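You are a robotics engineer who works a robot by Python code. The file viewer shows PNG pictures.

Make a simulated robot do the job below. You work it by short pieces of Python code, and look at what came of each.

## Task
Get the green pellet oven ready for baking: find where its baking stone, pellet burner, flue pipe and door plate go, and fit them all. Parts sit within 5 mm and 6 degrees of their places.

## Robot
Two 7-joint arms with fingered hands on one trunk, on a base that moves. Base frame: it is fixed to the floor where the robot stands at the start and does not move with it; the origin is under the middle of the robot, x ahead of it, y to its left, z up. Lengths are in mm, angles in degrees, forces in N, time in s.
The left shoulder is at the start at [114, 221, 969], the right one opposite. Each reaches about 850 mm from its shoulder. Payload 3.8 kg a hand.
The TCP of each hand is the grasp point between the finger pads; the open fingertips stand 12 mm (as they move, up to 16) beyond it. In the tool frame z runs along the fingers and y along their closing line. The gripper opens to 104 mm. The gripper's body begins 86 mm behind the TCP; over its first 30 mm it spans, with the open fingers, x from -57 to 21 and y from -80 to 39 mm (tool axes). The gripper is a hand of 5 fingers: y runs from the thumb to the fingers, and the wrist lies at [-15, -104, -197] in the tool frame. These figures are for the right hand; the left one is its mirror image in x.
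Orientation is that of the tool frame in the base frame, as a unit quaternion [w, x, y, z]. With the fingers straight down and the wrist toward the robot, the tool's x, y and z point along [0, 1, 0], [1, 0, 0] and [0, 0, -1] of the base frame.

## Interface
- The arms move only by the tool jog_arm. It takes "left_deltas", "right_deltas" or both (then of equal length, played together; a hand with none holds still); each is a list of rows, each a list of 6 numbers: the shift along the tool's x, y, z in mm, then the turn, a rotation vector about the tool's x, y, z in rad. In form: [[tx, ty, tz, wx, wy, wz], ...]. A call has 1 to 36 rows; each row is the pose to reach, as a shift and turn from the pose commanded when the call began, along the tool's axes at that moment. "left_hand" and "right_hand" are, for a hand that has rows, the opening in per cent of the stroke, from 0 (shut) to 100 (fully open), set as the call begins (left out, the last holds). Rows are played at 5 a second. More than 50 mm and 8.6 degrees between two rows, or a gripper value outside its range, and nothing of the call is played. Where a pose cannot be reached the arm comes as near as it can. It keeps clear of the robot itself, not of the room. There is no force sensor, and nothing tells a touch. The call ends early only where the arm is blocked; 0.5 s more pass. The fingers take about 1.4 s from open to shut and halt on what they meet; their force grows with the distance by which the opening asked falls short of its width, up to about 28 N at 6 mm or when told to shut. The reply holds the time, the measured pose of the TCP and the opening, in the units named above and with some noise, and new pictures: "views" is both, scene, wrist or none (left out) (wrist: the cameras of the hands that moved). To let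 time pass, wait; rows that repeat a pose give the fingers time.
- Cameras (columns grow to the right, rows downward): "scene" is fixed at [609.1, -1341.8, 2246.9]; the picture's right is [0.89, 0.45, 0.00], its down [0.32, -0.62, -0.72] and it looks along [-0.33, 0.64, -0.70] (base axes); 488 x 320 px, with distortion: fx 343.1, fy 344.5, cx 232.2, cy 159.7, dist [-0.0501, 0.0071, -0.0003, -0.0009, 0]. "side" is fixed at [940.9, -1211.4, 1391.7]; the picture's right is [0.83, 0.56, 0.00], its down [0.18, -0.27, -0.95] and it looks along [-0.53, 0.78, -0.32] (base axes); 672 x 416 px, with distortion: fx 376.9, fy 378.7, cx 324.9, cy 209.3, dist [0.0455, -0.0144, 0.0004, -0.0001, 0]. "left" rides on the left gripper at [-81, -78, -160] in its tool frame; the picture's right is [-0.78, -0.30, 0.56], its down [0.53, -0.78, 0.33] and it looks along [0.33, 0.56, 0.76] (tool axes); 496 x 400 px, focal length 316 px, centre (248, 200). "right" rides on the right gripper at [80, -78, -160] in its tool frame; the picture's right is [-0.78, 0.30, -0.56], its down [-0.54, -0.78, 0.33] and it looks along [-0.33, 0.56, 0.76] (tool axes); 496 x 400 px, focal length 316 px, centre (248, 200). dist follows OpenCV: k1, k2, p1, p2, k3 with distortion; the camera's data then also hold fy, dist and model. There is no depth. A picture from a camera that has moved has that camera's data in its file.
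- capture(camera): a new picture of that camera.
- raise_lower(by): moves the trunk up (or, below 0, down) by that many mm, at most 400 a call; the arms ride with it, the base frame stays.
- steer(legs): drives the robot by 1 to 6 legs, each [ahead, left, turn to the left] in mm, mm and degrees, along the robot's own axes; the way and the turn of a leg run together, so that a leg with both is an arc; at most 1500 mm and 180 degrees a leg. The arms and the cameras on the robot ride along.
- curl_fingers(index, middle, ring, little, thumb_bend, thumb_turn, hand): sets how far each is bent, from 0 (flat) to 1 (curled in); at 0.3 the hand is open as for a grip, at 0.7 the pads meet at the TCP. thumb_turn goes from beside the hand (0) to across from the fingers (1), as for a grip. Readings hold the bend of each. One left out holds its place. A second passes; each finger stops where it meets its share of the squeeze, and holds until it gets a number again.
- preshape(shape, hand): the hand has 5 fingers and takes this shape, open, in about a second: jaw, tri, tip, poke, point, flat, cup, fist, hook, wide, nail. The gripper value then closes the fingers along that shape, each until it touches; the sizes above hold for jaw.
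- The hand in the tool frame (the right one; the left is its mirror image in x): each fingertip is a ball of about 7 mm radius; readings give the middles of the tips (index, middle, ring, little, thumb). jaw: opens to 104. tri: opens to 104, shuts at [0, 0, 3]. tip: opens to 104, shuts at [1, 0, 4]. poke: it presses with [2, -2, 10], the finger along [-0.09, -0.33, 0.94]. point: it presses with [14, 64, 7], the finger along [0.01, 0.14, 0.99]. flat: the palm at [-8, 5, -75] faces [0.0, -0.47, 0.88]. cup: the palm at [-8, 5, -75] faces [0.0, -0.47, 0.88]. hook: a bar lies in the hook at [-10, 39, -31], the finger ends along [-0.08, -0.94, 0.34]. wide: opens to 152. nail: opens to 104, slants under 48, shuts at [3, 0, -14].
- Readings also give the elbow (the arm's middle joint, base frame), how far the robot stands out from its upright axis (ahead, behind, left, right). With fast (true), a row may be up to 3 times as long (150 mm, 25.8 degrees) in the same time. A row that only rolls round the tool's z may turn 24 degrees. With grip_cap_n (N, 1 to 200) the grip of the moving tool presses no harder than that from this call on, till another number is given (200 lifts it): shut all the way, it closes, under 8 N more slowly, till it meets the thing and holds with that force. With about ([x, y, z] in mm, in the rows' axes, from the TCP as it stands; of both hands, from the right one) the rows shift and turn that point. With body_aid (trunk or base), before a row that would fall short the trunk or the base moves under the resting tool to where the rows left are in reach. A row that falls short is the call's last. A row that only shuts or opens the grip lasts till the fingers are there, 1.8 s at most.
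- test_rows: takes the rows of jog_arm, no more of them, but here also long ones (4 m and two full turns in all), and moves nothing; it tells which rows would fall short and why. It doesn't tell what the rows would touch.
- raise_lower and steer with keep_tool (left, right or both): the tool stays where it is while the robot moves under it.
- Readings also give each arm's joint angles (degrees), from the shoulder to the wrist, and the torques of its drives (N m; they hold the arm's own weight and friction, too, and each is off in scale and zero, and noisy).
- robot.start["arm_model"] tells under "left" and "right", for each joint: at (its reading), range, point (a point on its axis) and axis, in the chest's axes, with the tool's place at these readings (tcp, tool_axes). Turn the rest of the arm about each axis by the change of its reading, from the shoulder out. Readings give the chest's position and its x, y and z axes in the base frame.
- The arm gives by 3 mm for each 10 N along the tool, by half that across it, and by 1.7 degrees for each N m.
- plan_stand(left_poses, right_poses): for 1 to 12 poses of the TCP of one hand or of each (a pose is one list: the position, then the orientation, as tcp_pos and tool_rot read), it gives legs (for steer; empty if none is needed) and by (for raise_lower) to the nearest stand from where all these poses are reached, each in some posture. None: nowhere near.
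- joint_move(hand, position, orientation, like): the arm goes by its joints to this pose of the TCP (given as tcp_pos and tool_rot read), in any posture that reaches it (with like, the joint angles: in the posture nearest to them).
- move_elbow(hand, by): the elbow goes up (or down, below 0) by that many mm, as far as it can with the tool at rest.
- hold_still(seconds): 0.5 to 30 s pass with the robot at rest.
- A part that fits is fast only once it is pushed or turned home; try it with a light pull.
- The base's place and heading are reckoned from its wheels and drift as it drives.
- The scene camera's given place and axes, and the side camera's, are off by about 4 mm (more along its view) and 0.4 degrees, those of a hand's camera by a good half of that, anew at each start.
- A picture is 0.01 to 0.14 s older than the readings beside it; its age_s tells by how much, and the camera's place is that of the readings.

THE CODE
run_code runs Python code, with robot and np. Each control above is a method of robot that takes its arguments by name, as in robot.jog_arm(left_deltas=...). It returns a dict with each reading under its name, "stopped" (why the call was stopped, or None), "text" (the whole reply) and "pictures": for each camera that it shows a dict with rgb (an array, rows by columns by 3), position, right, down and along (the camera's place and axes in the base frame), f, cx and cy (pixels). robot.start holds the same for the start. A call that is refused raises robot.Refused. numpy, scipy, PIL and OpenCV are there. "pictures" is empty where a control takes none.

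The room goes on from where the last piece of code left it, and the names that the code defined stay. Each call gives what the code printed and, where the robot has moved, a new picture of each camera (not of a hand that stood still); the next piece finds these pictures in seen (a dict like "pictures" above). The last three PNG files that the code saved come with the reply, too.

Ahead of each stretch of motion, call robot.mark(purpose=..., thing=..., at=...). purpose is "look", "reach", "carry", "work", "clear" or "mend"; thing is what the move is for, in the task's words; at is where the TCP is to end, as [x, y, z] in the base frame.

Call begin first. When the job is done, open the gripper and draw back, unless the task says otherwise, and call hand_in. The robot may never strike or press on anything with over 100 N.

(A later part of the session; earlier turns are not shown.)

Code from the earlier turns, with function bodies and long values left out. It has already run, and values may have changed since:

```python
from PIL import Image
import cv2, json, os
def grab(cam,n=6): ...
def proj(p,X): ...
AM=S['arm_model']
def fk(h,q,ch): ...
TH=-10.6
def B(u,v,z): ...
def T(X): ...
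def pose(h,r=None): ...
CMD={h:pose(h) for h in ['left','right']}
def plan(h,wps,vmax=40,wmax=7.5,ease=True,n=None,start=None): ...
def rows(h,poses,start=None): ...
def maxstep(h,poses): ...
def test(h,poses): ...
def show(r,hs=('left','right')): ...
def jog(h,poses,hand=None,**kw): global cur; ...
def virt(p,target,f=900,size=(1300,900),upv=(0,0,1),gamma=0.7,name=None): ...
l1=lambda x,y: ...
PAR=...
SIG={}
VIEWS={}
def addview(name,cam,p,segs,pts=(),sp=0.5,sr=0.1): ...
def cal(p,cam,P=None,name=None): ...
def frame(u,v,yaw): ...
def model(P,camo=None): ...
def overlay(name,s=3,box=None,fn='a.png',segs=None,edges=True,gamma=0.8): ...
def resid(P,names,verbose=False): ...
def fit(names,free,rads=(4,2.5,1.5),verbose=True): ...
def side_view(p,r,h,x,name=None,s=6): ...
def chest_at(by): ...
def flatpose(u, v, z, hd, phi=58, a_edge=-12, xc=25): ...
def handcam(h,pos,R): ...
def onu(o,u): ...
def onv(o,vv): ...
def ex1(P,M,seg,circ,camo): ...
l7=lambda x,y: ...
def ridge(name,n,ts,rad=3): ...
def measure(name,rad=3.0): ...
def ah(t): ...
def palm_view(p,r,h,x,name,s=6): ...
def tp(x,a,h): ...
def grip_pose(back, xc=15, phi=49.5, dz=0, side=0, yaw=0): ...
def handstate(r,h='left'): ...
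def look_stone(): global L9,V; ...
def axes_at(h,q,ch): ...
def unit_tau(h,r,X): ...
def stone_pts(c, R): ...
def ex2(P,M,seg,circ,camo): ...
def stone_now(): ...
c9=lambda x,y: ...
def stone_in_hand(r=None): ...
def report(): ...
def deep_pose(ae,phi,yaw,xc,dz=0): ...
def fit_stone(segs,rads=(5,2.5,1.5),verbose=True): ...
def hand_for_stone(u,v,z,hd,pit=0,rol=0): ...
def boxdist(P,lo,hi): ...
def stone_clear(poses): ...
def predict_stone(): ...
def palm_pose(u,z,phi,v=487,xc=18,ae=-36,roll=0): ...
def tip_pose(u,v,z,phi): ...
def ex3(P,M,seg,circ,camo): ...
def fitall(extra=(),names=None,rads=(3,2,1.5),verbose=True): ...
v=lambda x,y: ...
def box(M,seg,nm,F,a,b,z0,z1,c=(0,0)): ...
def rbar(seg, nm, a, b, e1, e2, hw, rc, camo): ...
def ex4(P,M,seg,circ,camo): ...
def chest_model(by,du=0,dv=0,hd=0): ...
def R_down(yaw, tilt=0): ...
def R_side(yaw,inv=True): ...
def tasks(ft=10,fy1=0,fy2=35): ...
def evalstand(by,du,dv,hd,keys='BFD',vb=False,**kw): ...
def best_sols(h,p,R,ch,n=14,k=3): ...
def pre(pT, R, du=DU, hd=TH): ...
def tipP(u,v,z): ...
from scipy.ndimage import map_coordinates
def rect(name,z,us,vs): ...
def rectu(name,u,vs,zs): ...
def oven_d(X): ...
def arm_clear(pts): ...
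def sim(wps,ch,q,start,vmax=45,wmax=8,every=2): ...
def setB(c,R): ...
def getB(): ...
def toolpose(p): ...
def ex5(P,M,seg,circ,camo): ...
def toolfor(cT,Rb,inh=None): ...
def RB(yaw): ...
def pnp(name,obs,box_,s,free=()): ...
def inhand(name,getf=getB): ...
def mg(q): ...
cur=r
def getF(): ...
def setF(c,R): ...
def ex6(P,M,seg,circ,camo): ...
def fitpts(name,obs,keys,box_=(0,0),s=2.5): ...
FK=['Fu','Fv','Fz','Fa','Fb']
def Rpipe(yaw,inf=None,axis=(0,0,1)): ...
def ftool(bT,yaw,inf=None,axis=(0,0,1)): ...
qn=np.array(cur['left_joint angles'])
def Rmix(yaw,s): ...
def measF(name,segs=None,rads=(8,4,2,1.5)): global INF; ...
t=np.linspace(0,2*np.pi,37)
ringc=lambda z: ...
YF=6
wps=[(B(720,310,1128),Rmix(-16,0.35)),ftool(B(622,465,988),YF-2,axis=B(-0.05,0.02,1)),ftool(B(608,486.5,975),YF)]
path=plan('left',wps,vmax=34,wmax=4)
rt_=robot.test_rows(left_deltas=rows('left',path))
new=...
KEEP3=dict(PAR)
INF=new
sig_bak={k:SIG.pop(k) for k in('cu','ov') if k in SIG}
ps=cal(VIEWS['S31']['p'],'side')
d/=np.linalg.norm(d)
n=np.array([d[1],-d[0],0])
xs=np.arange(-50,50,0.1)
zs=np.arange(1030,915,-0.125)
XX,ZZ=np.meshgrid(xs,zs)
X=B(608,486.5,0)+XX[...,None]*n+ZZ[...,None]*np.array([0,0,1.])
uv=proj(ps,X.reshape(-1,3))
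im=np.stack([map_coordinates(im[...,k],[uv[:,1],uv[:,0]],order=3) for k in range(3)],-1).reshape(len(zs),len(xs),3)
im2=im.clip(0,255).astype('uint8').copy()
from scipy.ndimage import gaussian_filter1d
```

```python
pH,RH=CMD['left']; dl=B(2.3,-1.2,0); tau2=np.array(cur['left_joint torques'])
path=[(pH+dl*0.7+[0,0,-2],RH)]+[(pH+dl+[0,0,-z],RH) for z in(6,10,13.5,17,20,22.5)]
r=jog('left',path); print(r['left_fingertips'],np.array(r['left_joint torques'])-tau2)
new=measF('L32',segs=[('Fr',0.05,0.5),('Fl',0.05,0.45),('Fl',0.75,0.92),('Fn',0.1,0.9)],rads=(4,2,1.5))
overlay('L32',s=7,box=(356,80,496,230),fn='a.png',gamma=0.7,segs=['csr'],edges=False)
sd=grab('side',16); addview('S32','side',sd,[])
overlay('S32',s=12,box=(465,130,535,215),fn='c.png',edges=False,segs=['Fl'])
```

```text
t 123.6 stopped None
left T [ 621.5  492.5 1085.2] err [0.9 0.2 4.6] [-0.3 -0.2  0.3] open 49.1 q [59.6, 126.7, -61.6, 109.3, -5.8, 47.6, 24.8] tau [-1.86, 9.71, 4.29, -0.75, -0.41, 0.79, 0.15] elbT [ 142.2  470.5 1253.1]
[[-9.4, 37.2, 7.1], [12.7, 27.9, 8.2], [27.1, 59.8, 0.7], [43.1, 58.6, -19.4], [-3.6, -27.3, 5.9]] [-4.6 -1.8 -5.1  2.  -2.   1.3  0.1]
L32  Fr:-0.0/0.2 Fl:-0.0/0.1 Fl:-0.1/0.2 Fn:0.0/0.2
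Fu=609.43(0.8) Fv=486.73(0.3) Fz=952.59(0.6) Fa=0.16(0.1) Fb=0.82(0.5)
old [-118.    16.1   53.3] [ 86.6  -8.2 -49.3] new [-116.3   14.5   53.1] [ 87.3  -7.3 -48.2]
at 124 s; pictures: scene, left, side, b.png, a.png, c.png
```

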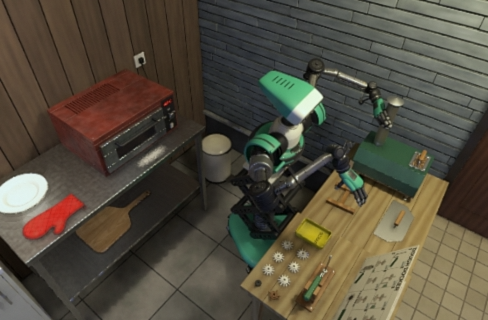

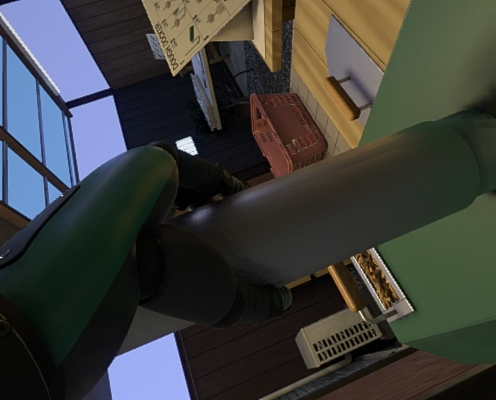

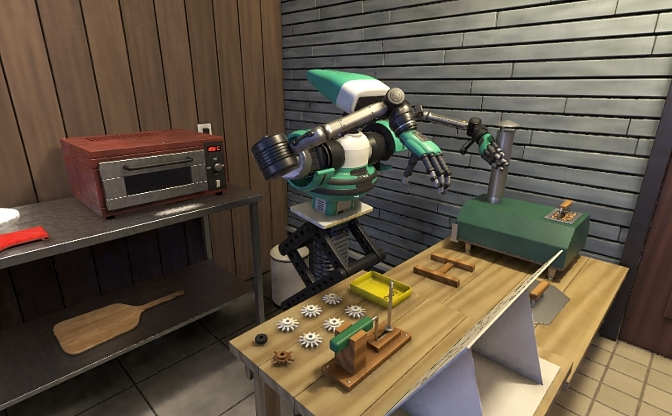

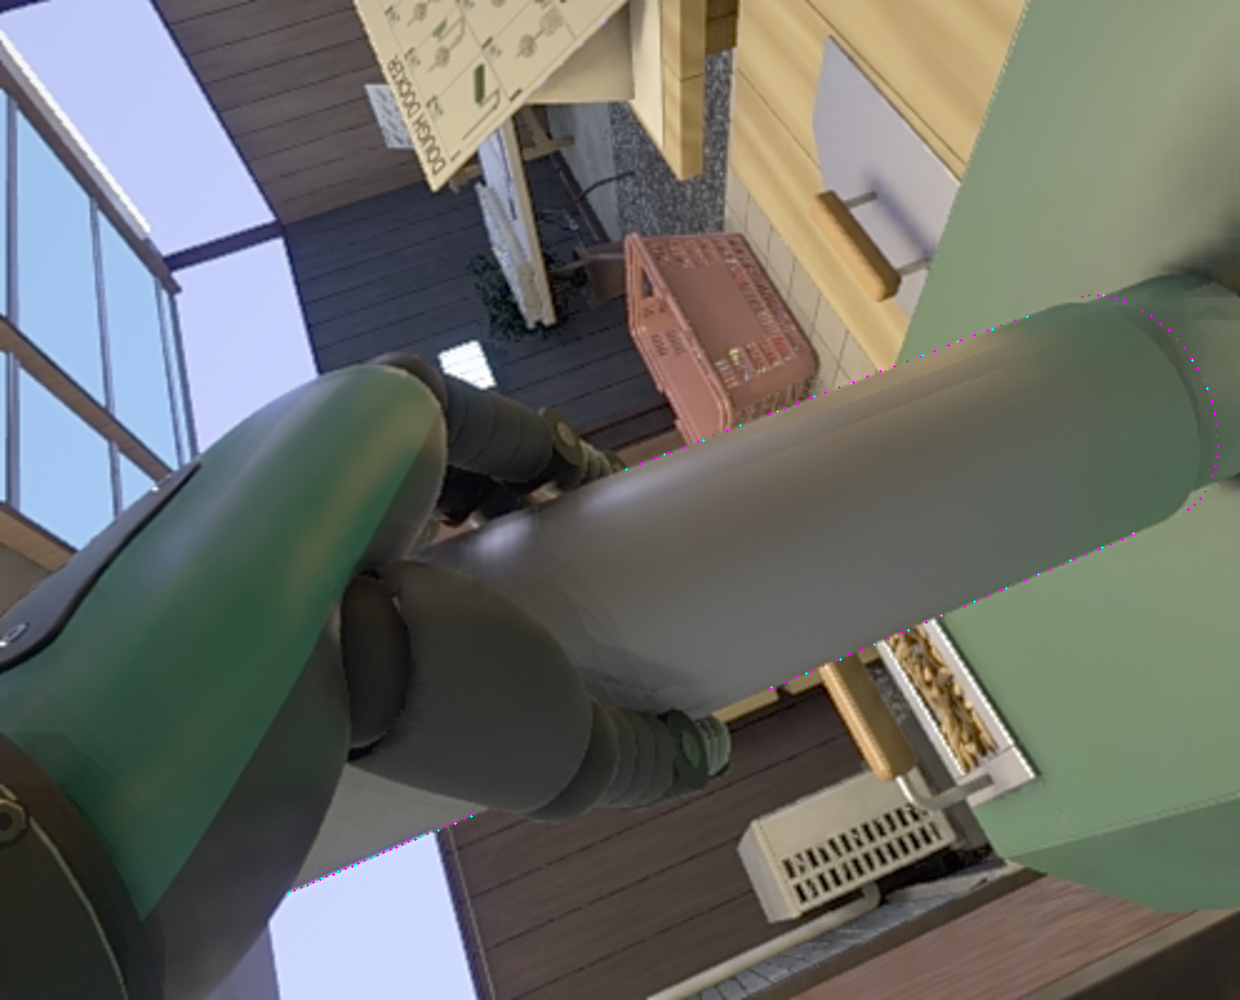

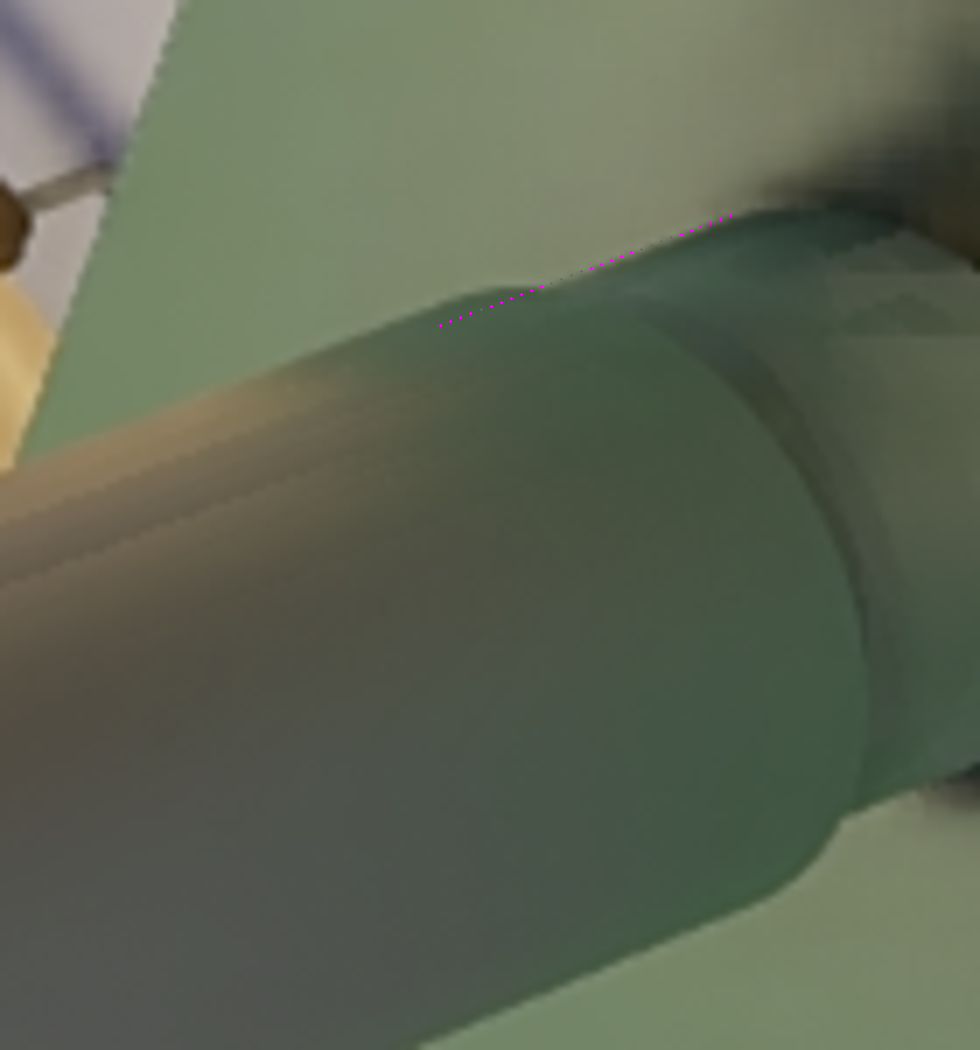

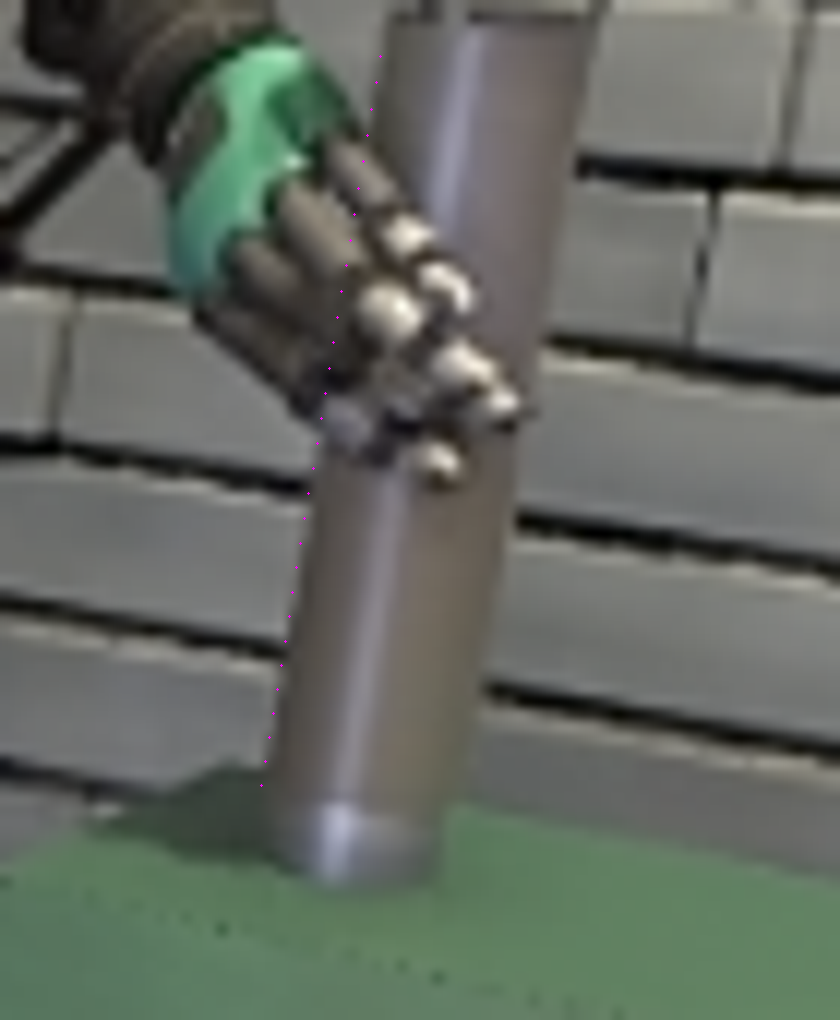

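```python
VIEWS['L32']['segs']=[('Fr',0.03,0.5),('Fl',0.03,0.45),('Fl',0.75,0.92),('Fn',0.25,0.75,2)]
PAR['Fz']+=5.5
fit(['L32'],FK,rads=(2,1.5))
addview('L32c','left',VIEWS['L32']['p'],[('csr',0.05,0.45),('csl',0.05,0.4)])
sig_bak={k:SIG.pop(k) for k in('cu','ov') if k in SIG}
PAR['cr']=27.0
fit(['L32c'],['cu','ov'],rads=(3,2,1.5)); print('collar',PAR['ou']+PAR['cu'],PAR['ov'])
SIG.update(sig_bak)
p32=cal(VIEWS['L32']['p'],'left',name='L32')
q=virt(p32,B(609,486,960),f=3600,size=(1200,1100),gamma=0.6)
im=q['rgb'].copy(); M=model(PAR,p32['position'])
for n,a_,b_ in(('Fr',0,0.2),('Fl',0,0.2),('Fn',0,1),('csl',0,1),('csr',0,1)):
    for uv in proj(q,M[n](np.linspace(a_,b_,12))): cv2.circle(im,(int(uv[0]),int(uv[1])),1,(255,0,255) if n[0]=='F' else (255,255,0),-1)
Image.fromarray(im).save('a.png')
d=T(B(609,486,0)-p32['position'])[:2]; d/=np.linalg.norm(d); dd=np.array([PAR['ou']+PAR['cu']-PAR['Fu'],PAR['ov']-PAR['Fv']]); print('d',d,'collar-pipe depth',dd@d,'left',dd@np.array([-d[1],d[0]]))
ps=cal(VIEWS['S32']['p'],'side'); uv=proj(ps,X.reshape(-1,3)); im=np.asarray(ps['rgb']).astype(float)
im=np.stack([map_coordinates(im[...,k],[uv[:,1],uv[:,0]],order=3) for k in range(3)],-1).reshape(len(zs),len(xs),3)
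im2=(im*1.5).clip(0,255).astype('uint8').copy()
for x in(-30,-27,0,27,30): im2[::6,int((x+50)*10)]=(255,255,0)
Image.fromarray(im2).save('b.png')
```

```text
L32  Fr:-0.0/0.2 Fl:-0.0/0.1 Fl:-0.1/0.4 Fn:0.0/0.1
Fu=609.85(0.8) Fv=486.62(0.3) Fz=957.12(0.5) Fa=0.12(0.1) Fb=0.64(0.5)
L32c  csr:-0.0/0.0 csl:0.0/0.8
cu=78.43(1.4) ov=486.59(0.7)
collar 608.6208369858496 486.58897600401286
d [ 0.9 -0.4] collar-pipe depth -1.1278820686628965 left -0.48904692693174046
at 124 s; pictures: a.png, b.png
```

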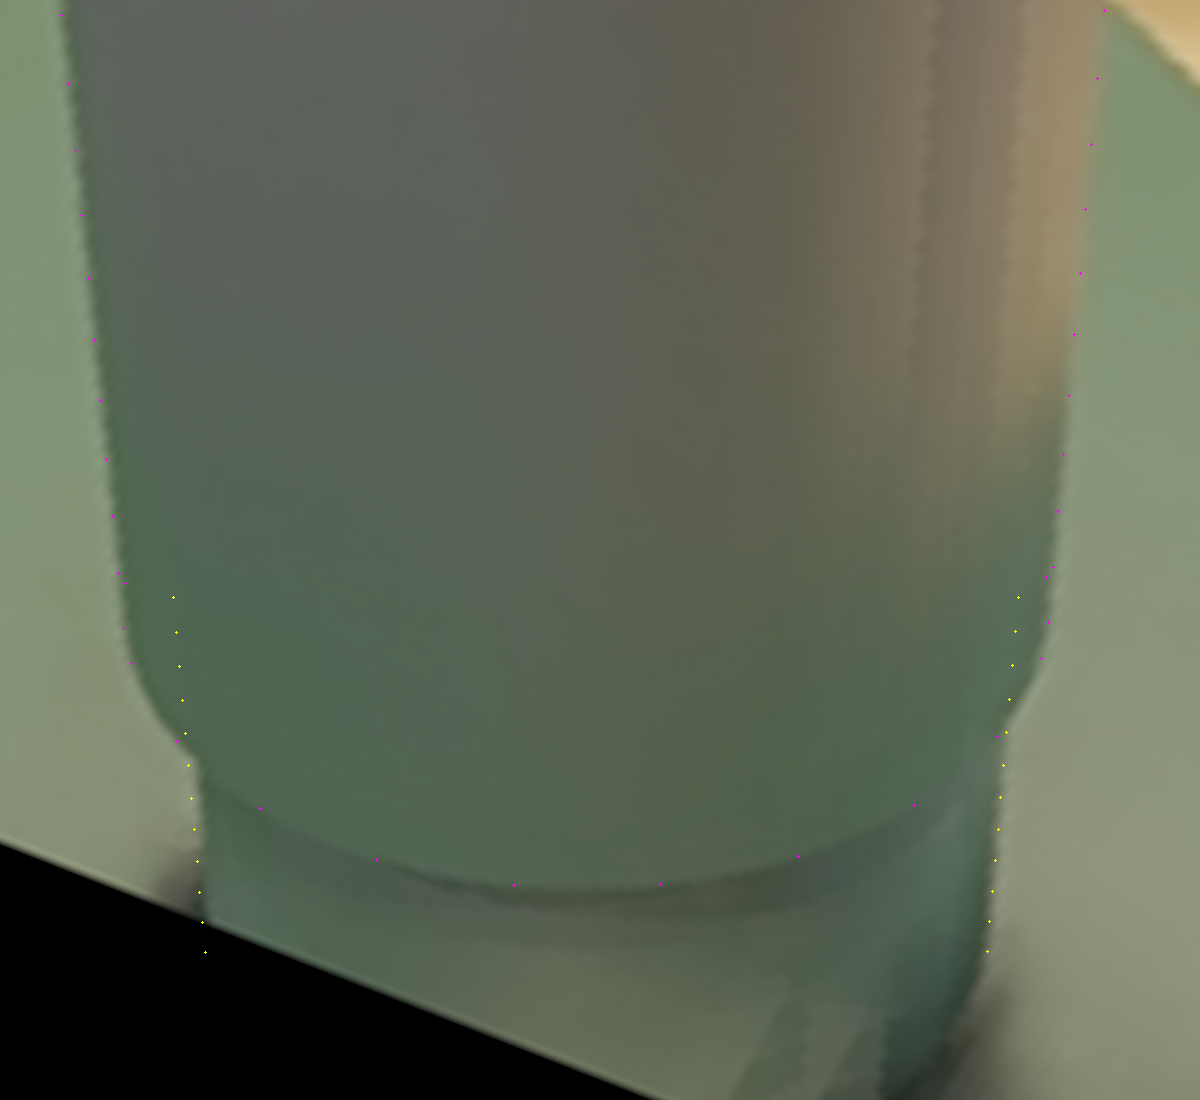

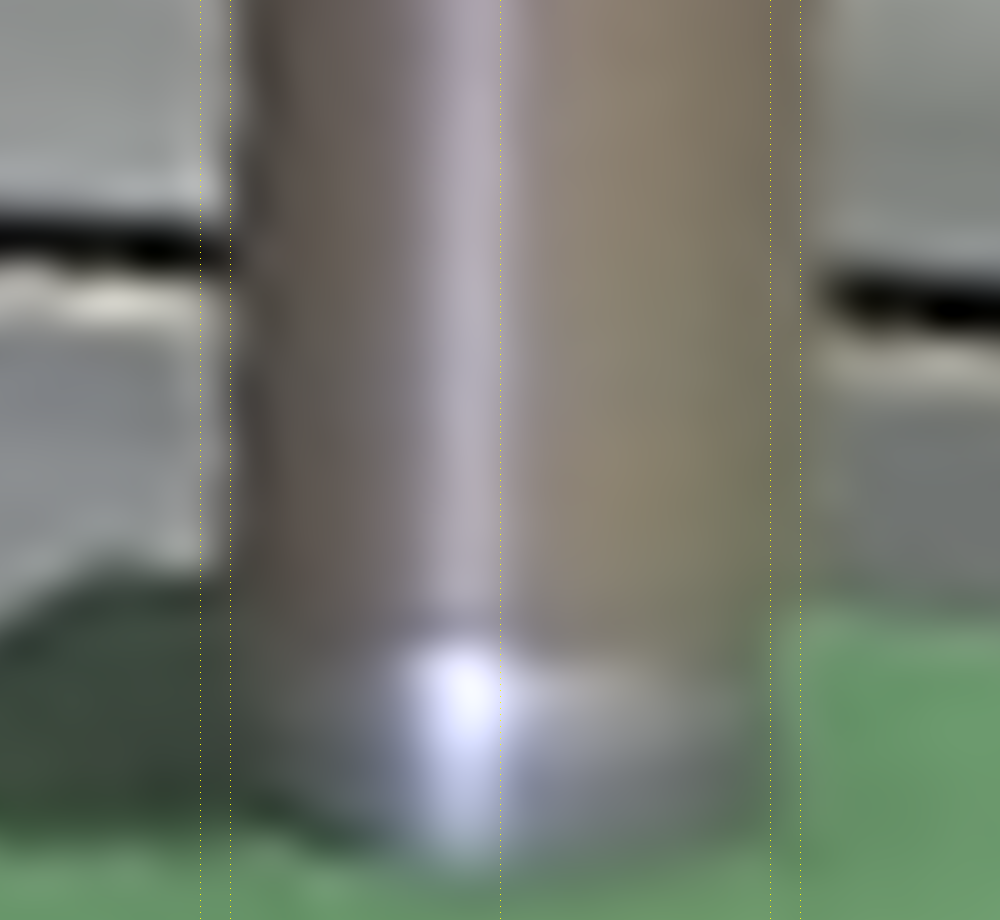

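```python
PAR.update({k:KEEP3[k] for k in('cu','ov','cr')})
ims=[]
for n in('L15','L12','L10'):
    p_=cal(VIEWS[n]['p'],'left',name=n); D_=np.linalg.norm(B(608.9,485.9,950)-p_['position'])
    q=virt(p_,B(608.9,485.9,950),f=D_*10,size=(700,520),gamma=0.9); im=q['rgb'].copy()
    ims.append(im)
p_=cal(VIEWS['L31']['p'],'left',name='L31'); D_=np.linalg.norm(B(608.9,485.9,950)-p_['position'])
ims.append(virt(p_,B(608.9,485.9,955),f=D_*10,size=(700,520),gamma=0.5)['rgb'])
Image.fromarray(np.concatenate([np.concatenate(ims[:2],1),np.concatenate(ims[2:],1)],0)).save('a.png')
p_=cal(VIEWS['L0']['p'],'left',name='L0'); D_=np.linalg.norm(B(608.9,485.9,950)-p_['position']); print(proj(p_,B(608.9,485.9,950)))
virt(p_,B(608.9,485.9,950),f=D_*8,size=(700,600),gamma=0.8,name='b.png');
```

```text
[[216.  237.1]]
at 124 s; pictures: a.png, b.png
```

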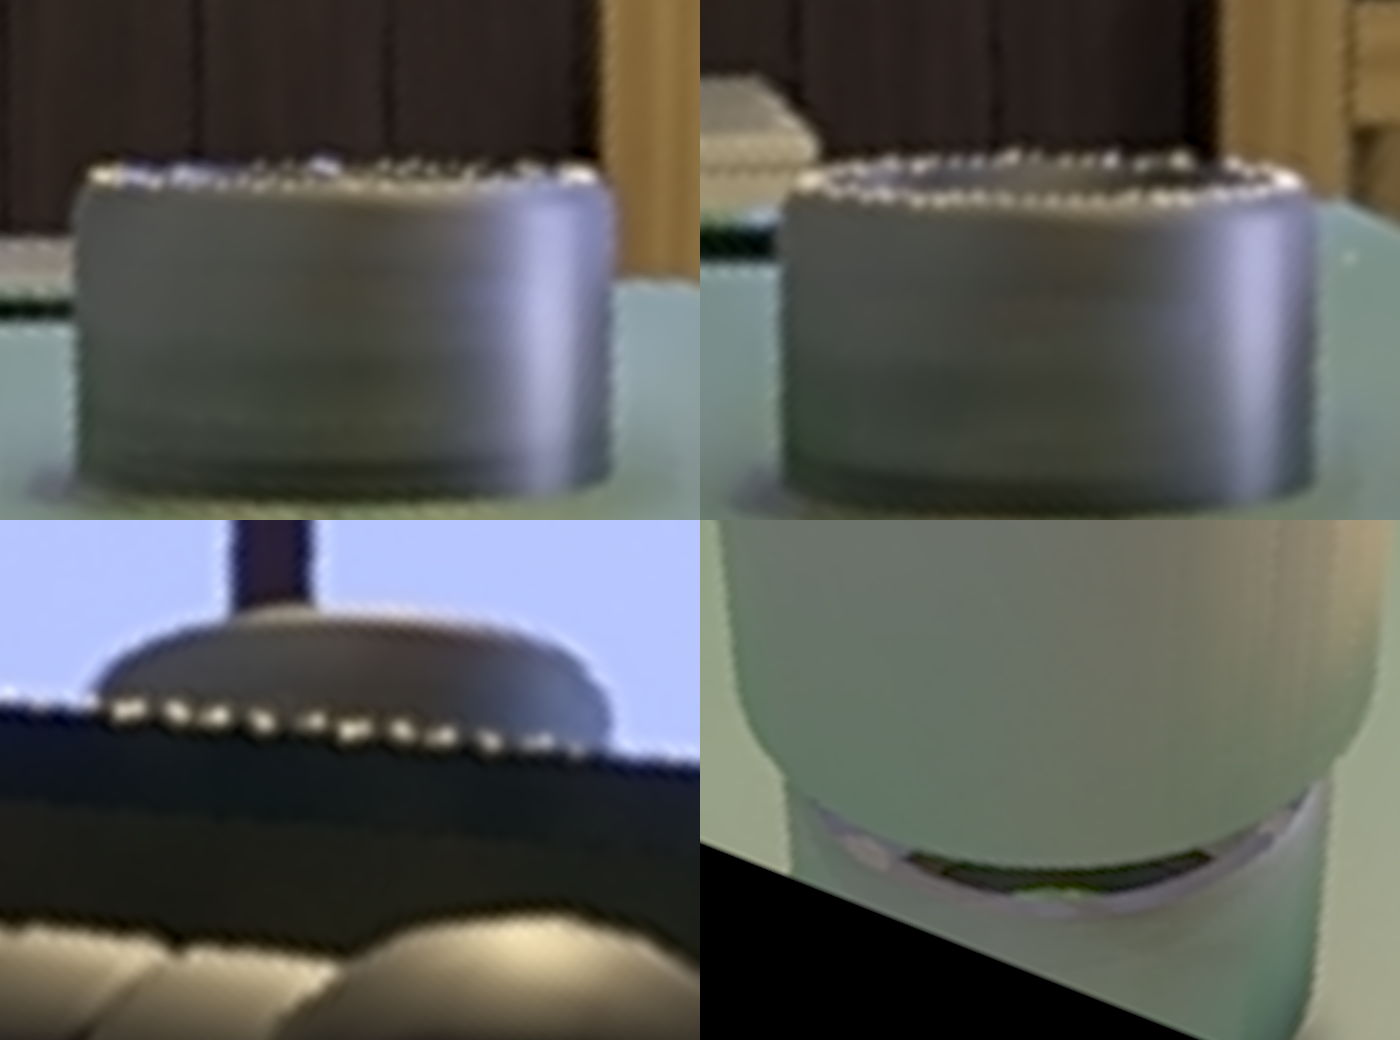

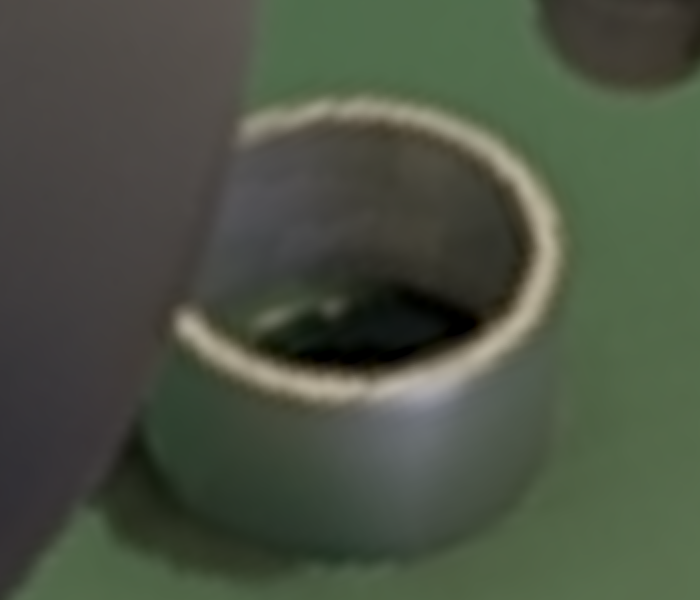

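```python
pH2,RH=CMD['left']; e_=B(np.cos(np.radians(28)),np.sin(np.radians(28)),0); f_=np.cross([0,0,1],e_)
seq=[(3.5,-0.6,0),(4.8,-1.5,0),(4.2,-2.2,0.8),(3.2,-2.2,-0.8),(1.5,-1.5,-0.3),(-1,-1.3,0),(-3,-1.3,0)]
path=[(pH2+[0,0,z]+a_*e_+b_*f_,RH) for z,a_,b_ in seq]
r=jog('left',path); print(r['left_fingertips'],np.array(r['left_joint torques'])-tau2)
pl=grab('left',16); addview('L33','left',pl,[('Fr',0.03,0.5),('Fl',0.03,0.45),('Fl',0.75,0.92)])
p33=cal(pl,'left',name='L33')
virt(p33,B(609,486,960),f=3600,size=(1200,1100),gamma=0.6,name='a.png');
```

```text
t 125.5 stopped None
left T [ 621.2  493.1 1077.6] err [ 1.7  1.3 -0. ] [-0.   0.   0.1] open 49.1 q [59.6, 126.5, -62.3, 109.7, -6.0, 47.2, 24.1] tau [3.73, 12.82, 8.81, -2.7, 1.66, -0.39, -0.02] elbT [ 139.6  472.  1251.9]
[[-10.6, 37.6, 7.2], [11.5, 27.9, 8.2], [27.1, 59.8, 0.7], [43.1, 58.6, -19.4], [-6.4, -26.9, 5.7]] [ 1.   1.3 -0.6  0.   0.1  0.1 -0. ]
at 126 s; pictures: scene, left, side, a.png
```

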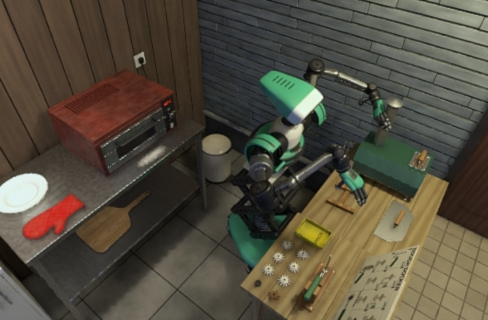

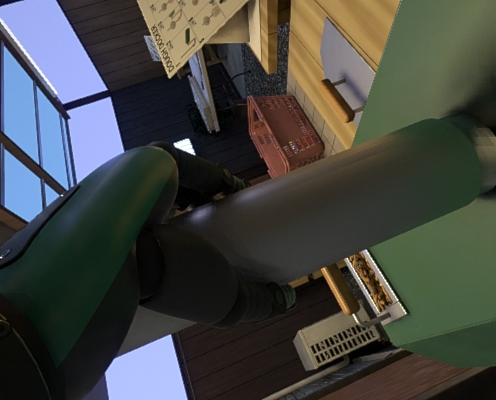

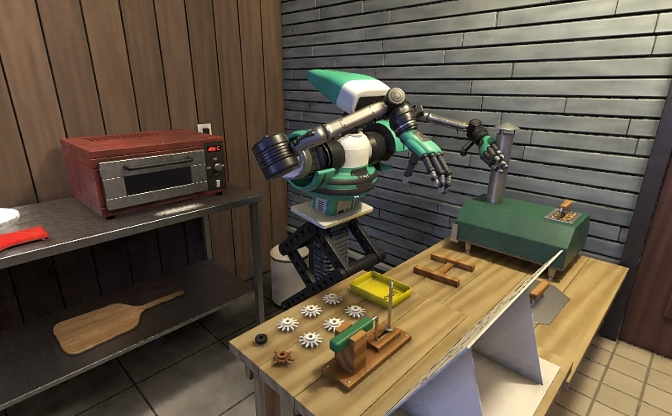

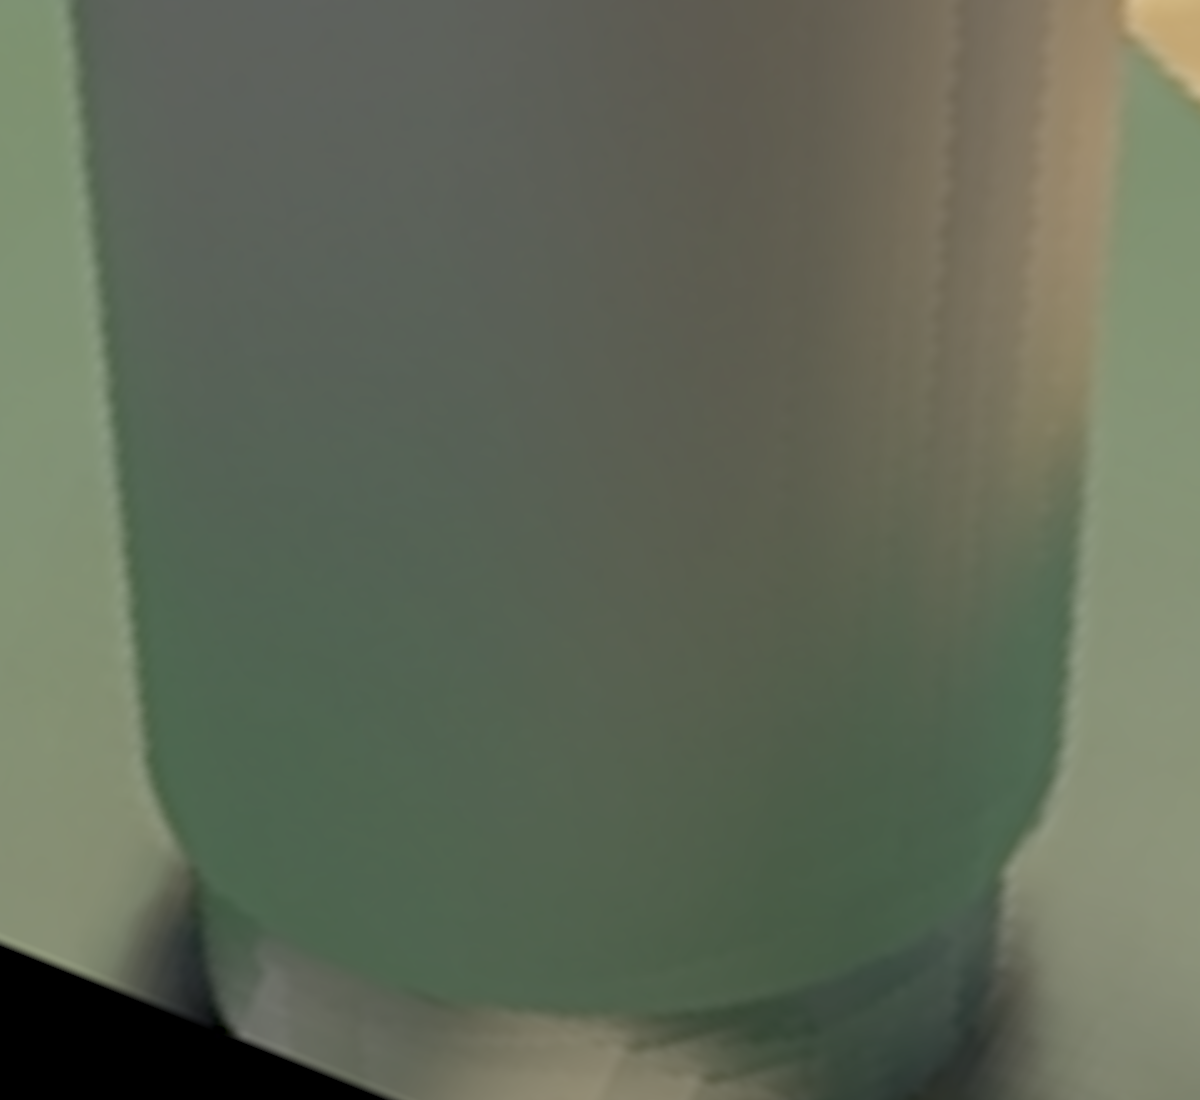

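```python
robot.mark(purpose='work',thing='flue pipe',at=list(map(float,B(621,493,1057))))
pH3,RH=CMD['left']
path=[(pH3+[0,0,-z]+0.3*e_,RH) for z in(3,8,13,17,20.5,23)]
r=jog('left',path); print(r['left_fingertips'],np.array(r['left_joint torques'])-tau2)
pl=grab('left',16); addview('L34','left',pl,[('Fr',0.03,0.5),('Fl',0.03,0.45),('Fl',0.75,0.92)])
p34=cal(pl,'left',name='L34')
virt(p34,B(609,486,945),f=3000,size=(1200,1000),gamma=0.6,name='a.png');
sd=grab('side',16); addview('S34','side',sd,[])
PAR.update(Fu=609.3,Fv=486,Fz=929,Fa=0,Fb=0)
overlay('S34',s=10,box=(465,110,545,215),fn='c.png',edges=False,segs=['Fl','Fr','Fc'])
```

```text
t 127.0 stopped None
left T [ 618.5  493.  1059.4] err [-1.3  1.1  4.8] [-0.1 -0.2  0.2] open 49.1 q [60.5, 125.5, -65.7, 110.1, -5.5, 45.9, 21.1] tau [-0.61, 8.68, 4.4, -1.29, -0.09, -0.16, 0.09] elbT [ 146.2  473.7 1245.9]
[[-9.0, 36.9, 7.5], [11.5, 27.9, 8.2], [27.1, 59.8, 0.7], [43.1, 58.6, -19.4], [-5.0, -26.5, 5.3]] [-3.4 -2.8 -5.   1.5 -1.7  0.3  0.1]
at 127 s; pictures: scene, left, side, a.png, c.png
```

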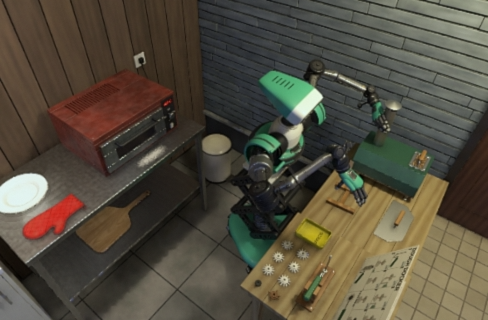

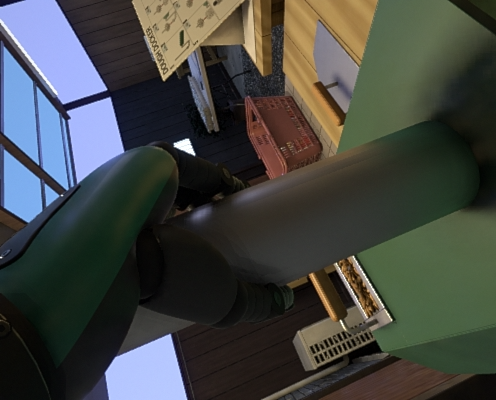

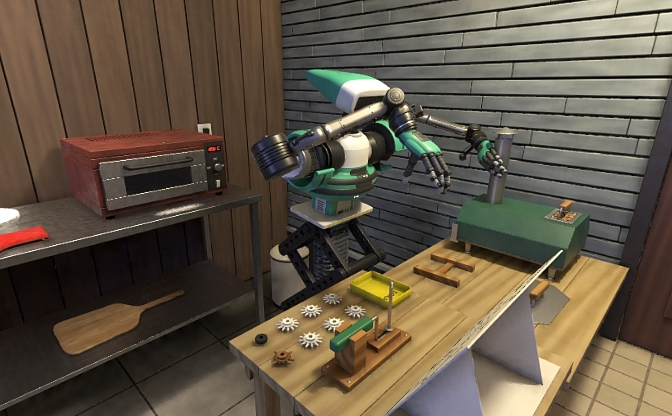

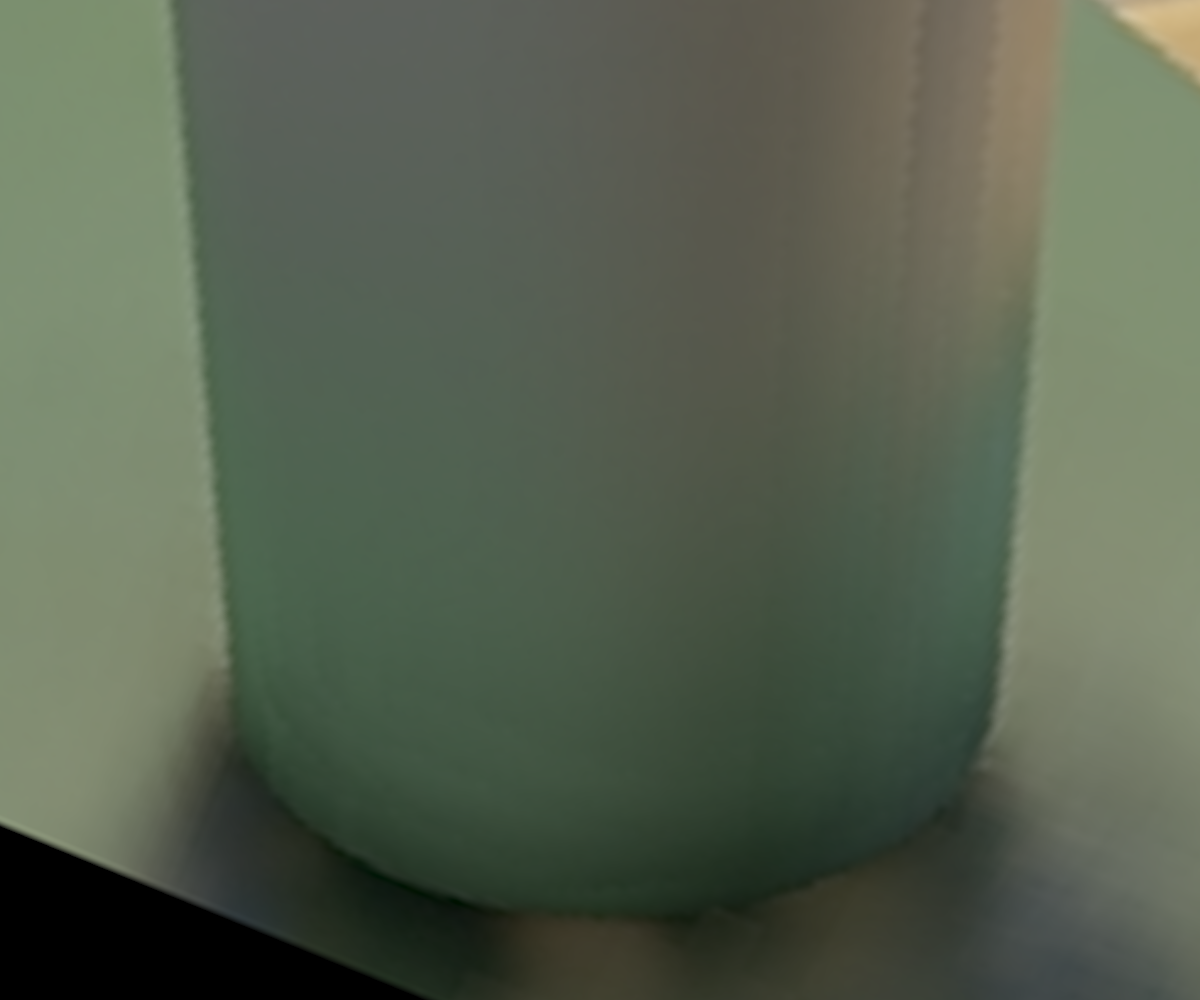

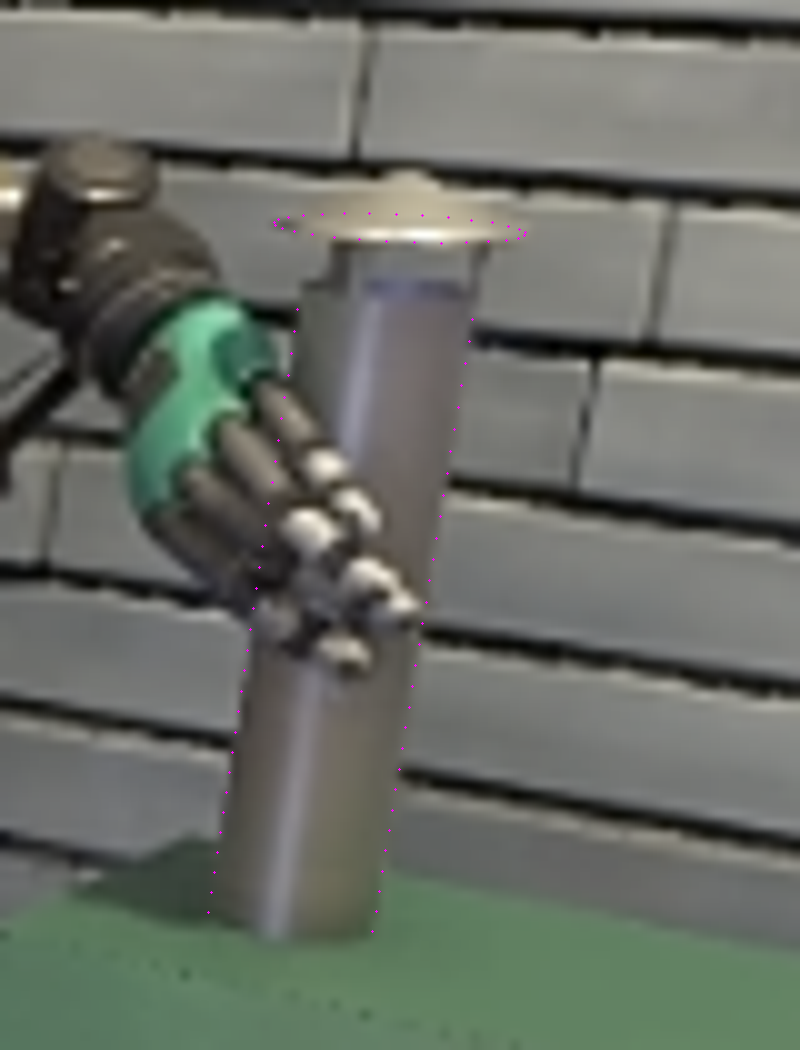

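```python
m=AM['left']; P_=np.array(m['point']); print('upper',np.linalg.norm(P_[3]-P_[1]),'fore',np.linalg.norm(P_[5]-P_[3]))
def Rpick(tilt,yaw=-1.5): return R_down(180+yaw,-tilt)     # thumb on the far side, z leaning forward
print(T(Rpick(25)[:,2]),T(Rpick(25)[:,1]))
Hd=B(893,167,785)
for by,du in((150,202),(75,202),(0,202),(150,235)):
    ch_=chest_model(by,du,3,TH)
    for tl in(10,20,30):
        s=best_sols('left',Hd,Rpick(tl),ch_,n=10,k=2)
        print(by,du,'pick',tl,[(q.round(0).tolist(),round(mg(q)),arm_clear(fk('left',q,ch_)[2])) for q in s])
```

```text
upper 293.47267334455523 fore 329.25728541673914
[ 0.4 -0.  -0.9] [-0.9  0.  -0.4]
150 202 pick 10 []
150 202 pick 20 []
150 202 pick 30 []
75 202 pick 10 []
75 202 pick 20 []
75 202 pick 30 [([89.0, 9.0, -56.0, 37.0, -122.0, 101.0, 20.0], 14, (83, 129)), ([88.0, 9.0, -54.0, 37.0, 56.0, -102.0, -160.0], 12, (83, 129))]
0 202 pick 10 []
0 202 pick 20 [([128.0, 4.0, -139.0, 32.0, -36.0, 98.0, 15.0], 8, (121, 159)), ([112.0, 10.0, -78.0, 32.0, -94.0, 112.0, 22.0], 3, (72, 120))]
0 202 pick 30 [([100.0, 19.0, -59.0, 57.0, -111.0, 112.0, 31.0], 3, (4, 65)), ([139.0, 11.0, -144.0, 57.0, -36.0, 79.0, 21.0], 3, (132, 166))]
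150 235 pick 10 []
150 235 pick 20 []
150 235 pick 30 [([86.0, -16.0, 98.0, 18.0, 82.0, 83.0, -3.0], 7, (198, 194)), ([78.0, -0.0, -44.0, 18.0, 42.0, -90.0, -169.0], 3, (163, 193))]
at 127 s; pictures: none, as the robot has not moved
```

```python
for by,du,hd in((150,202,-25),(150,225,-20),(110,225,-15),(75,202,-20),(75,230,-10),(40,202,-10),(40,225,0)):
    ch_=chest_model(by,du,3,TH+hd); sh=T(fk('left',qn,ch_)[2][1])
    for tl in(15,25):
        s=best_sols('left',Hd,Rpick(tl),ch_,n=10,k=2)
        print(by,du,hd,sh.round(0),'tilt',tl,[(q.round(0).astype(int).tolist(),round(mg(q)),arm_clear(fk('left',q,ch_)[2])) for q in s])
sd=grab('side',8); sc=grab('scene',8)
Image.fromarray((255*(np.asarray(sd['rgb'])/255.)**0.6).astype('uint8')).crop((250,180,450,380)).resize((1200,1200),Image.BICUBIC).save('a.png')
Image.fromarray((255*(np.asarray(sc['rgb'])/255.)**0.6).astype('uint8')).crop((210,140,350,280)).resize((1120,1120),Image.BICUBIC).save('b.png')
```

```text
150 202 -25 [ 339.  183. 1149.] tilt 15 [([87, 12, 109, 18, 75, 96, -7], 16, (215, 194)), ([81, 32, -81, 20, 89, -99, -169], 3, (179, 193))]
150 202 -25 [ 339.  183. 1149.] tilt 25 [([90, -6, 104, 52, 83, 84, -23], 17, (293, 194)), ([59, 40, -36, 52, 56, -102, -158], 13, (91, 135))]
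150 225 -20 [ 346.  194. 1149.] tilt 15 [([91, 2, 120, 28, 62, 92, -9], 23, (239, 194)), ([71, 25, -38, 28, 49, -107, -167], 5, (147, 179))]
150 225 -20 [ 346.  194. 1149.] tilt 25 [([62, 37, -44, 55, 60, -101, -155], 14, (80, 126)), ([98, -10, 120, 55, 67, 77, -21], 13, (308, 194))]
110 225 -15 [ 346.  199. 1101.] tilt 15 [([103, -6, 123, 37, 57, 93, -12], 17, (245, 194)), ([97, -9, 104, 37, -104, -99, 166], 6, (237, 194))]
110 225 -15 [ 346.  199. 1101.] tilt 25 [([111, -15, 128, 60, 57, 77, -20], 8, (304, 194)), ([67, 32, -39, 60, 55, -110, -154], 5, (48, 101))]
75 202 -20 [ 354.  183. 1060.] tilt 15 [([110, -6, 116, 47, 61, 96, -18], 17, (261, 194)), ([103, -8, 100, 47, -104, -102, 159], 13, (252, 194))]
75 202 -20 [ 354.  183. 1060.] tilt 25 [([-56, 136, 44, 66, -57, 79, 27], 10, (143, 170)), ([117, -14, 120, 66, 61, 81, -25], 9, (309, 194))]
75 230 -10 [ 349.  207. 1060.] tilt 15 [([112, -14, 124, 43, 56, 96, -13], 9, (242, 194)), ([105, -17, 105, 43, -108, -101, 164], 6, (234, 194))]
75 230 -10 [ 349.  207. 1060.] tilt 25 [([123, 29, -136, 63, -51, 78, 27], 11, (150, 176)), ([78, 31, -48, 63, -117, 112, 30], 3, (24, 82))]
40 202 -10 [ 336.  204. 1018.] tilt 15 [([120, 18, -137, 35, -42, 98, 15], 10, (138, 173)), ([112, -13, 109, 35, 68, 105, -13], 10, (205, 194))]
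40 202 -10 [ 336.  204. 1018.] tilt 25 [([128, 28, -134, 58, -50, 83, 25], 13, (127, 160)), ([90, 32, -57, 58, 71, -112, -150], 3, (24, 82))]
40 225 0 [ 322.  224. 1018.] tilt 15 []
40 225 0 [ 322.  224. 1018.] tilt 25 [([120, 16, -120, 50, -58, 89, 26], 26, (104, 144)), ([94, 16, -61, 50, -111, 111, 28], 4, (36, 91))]
at 127 s; pictures: a.png, b.png
```

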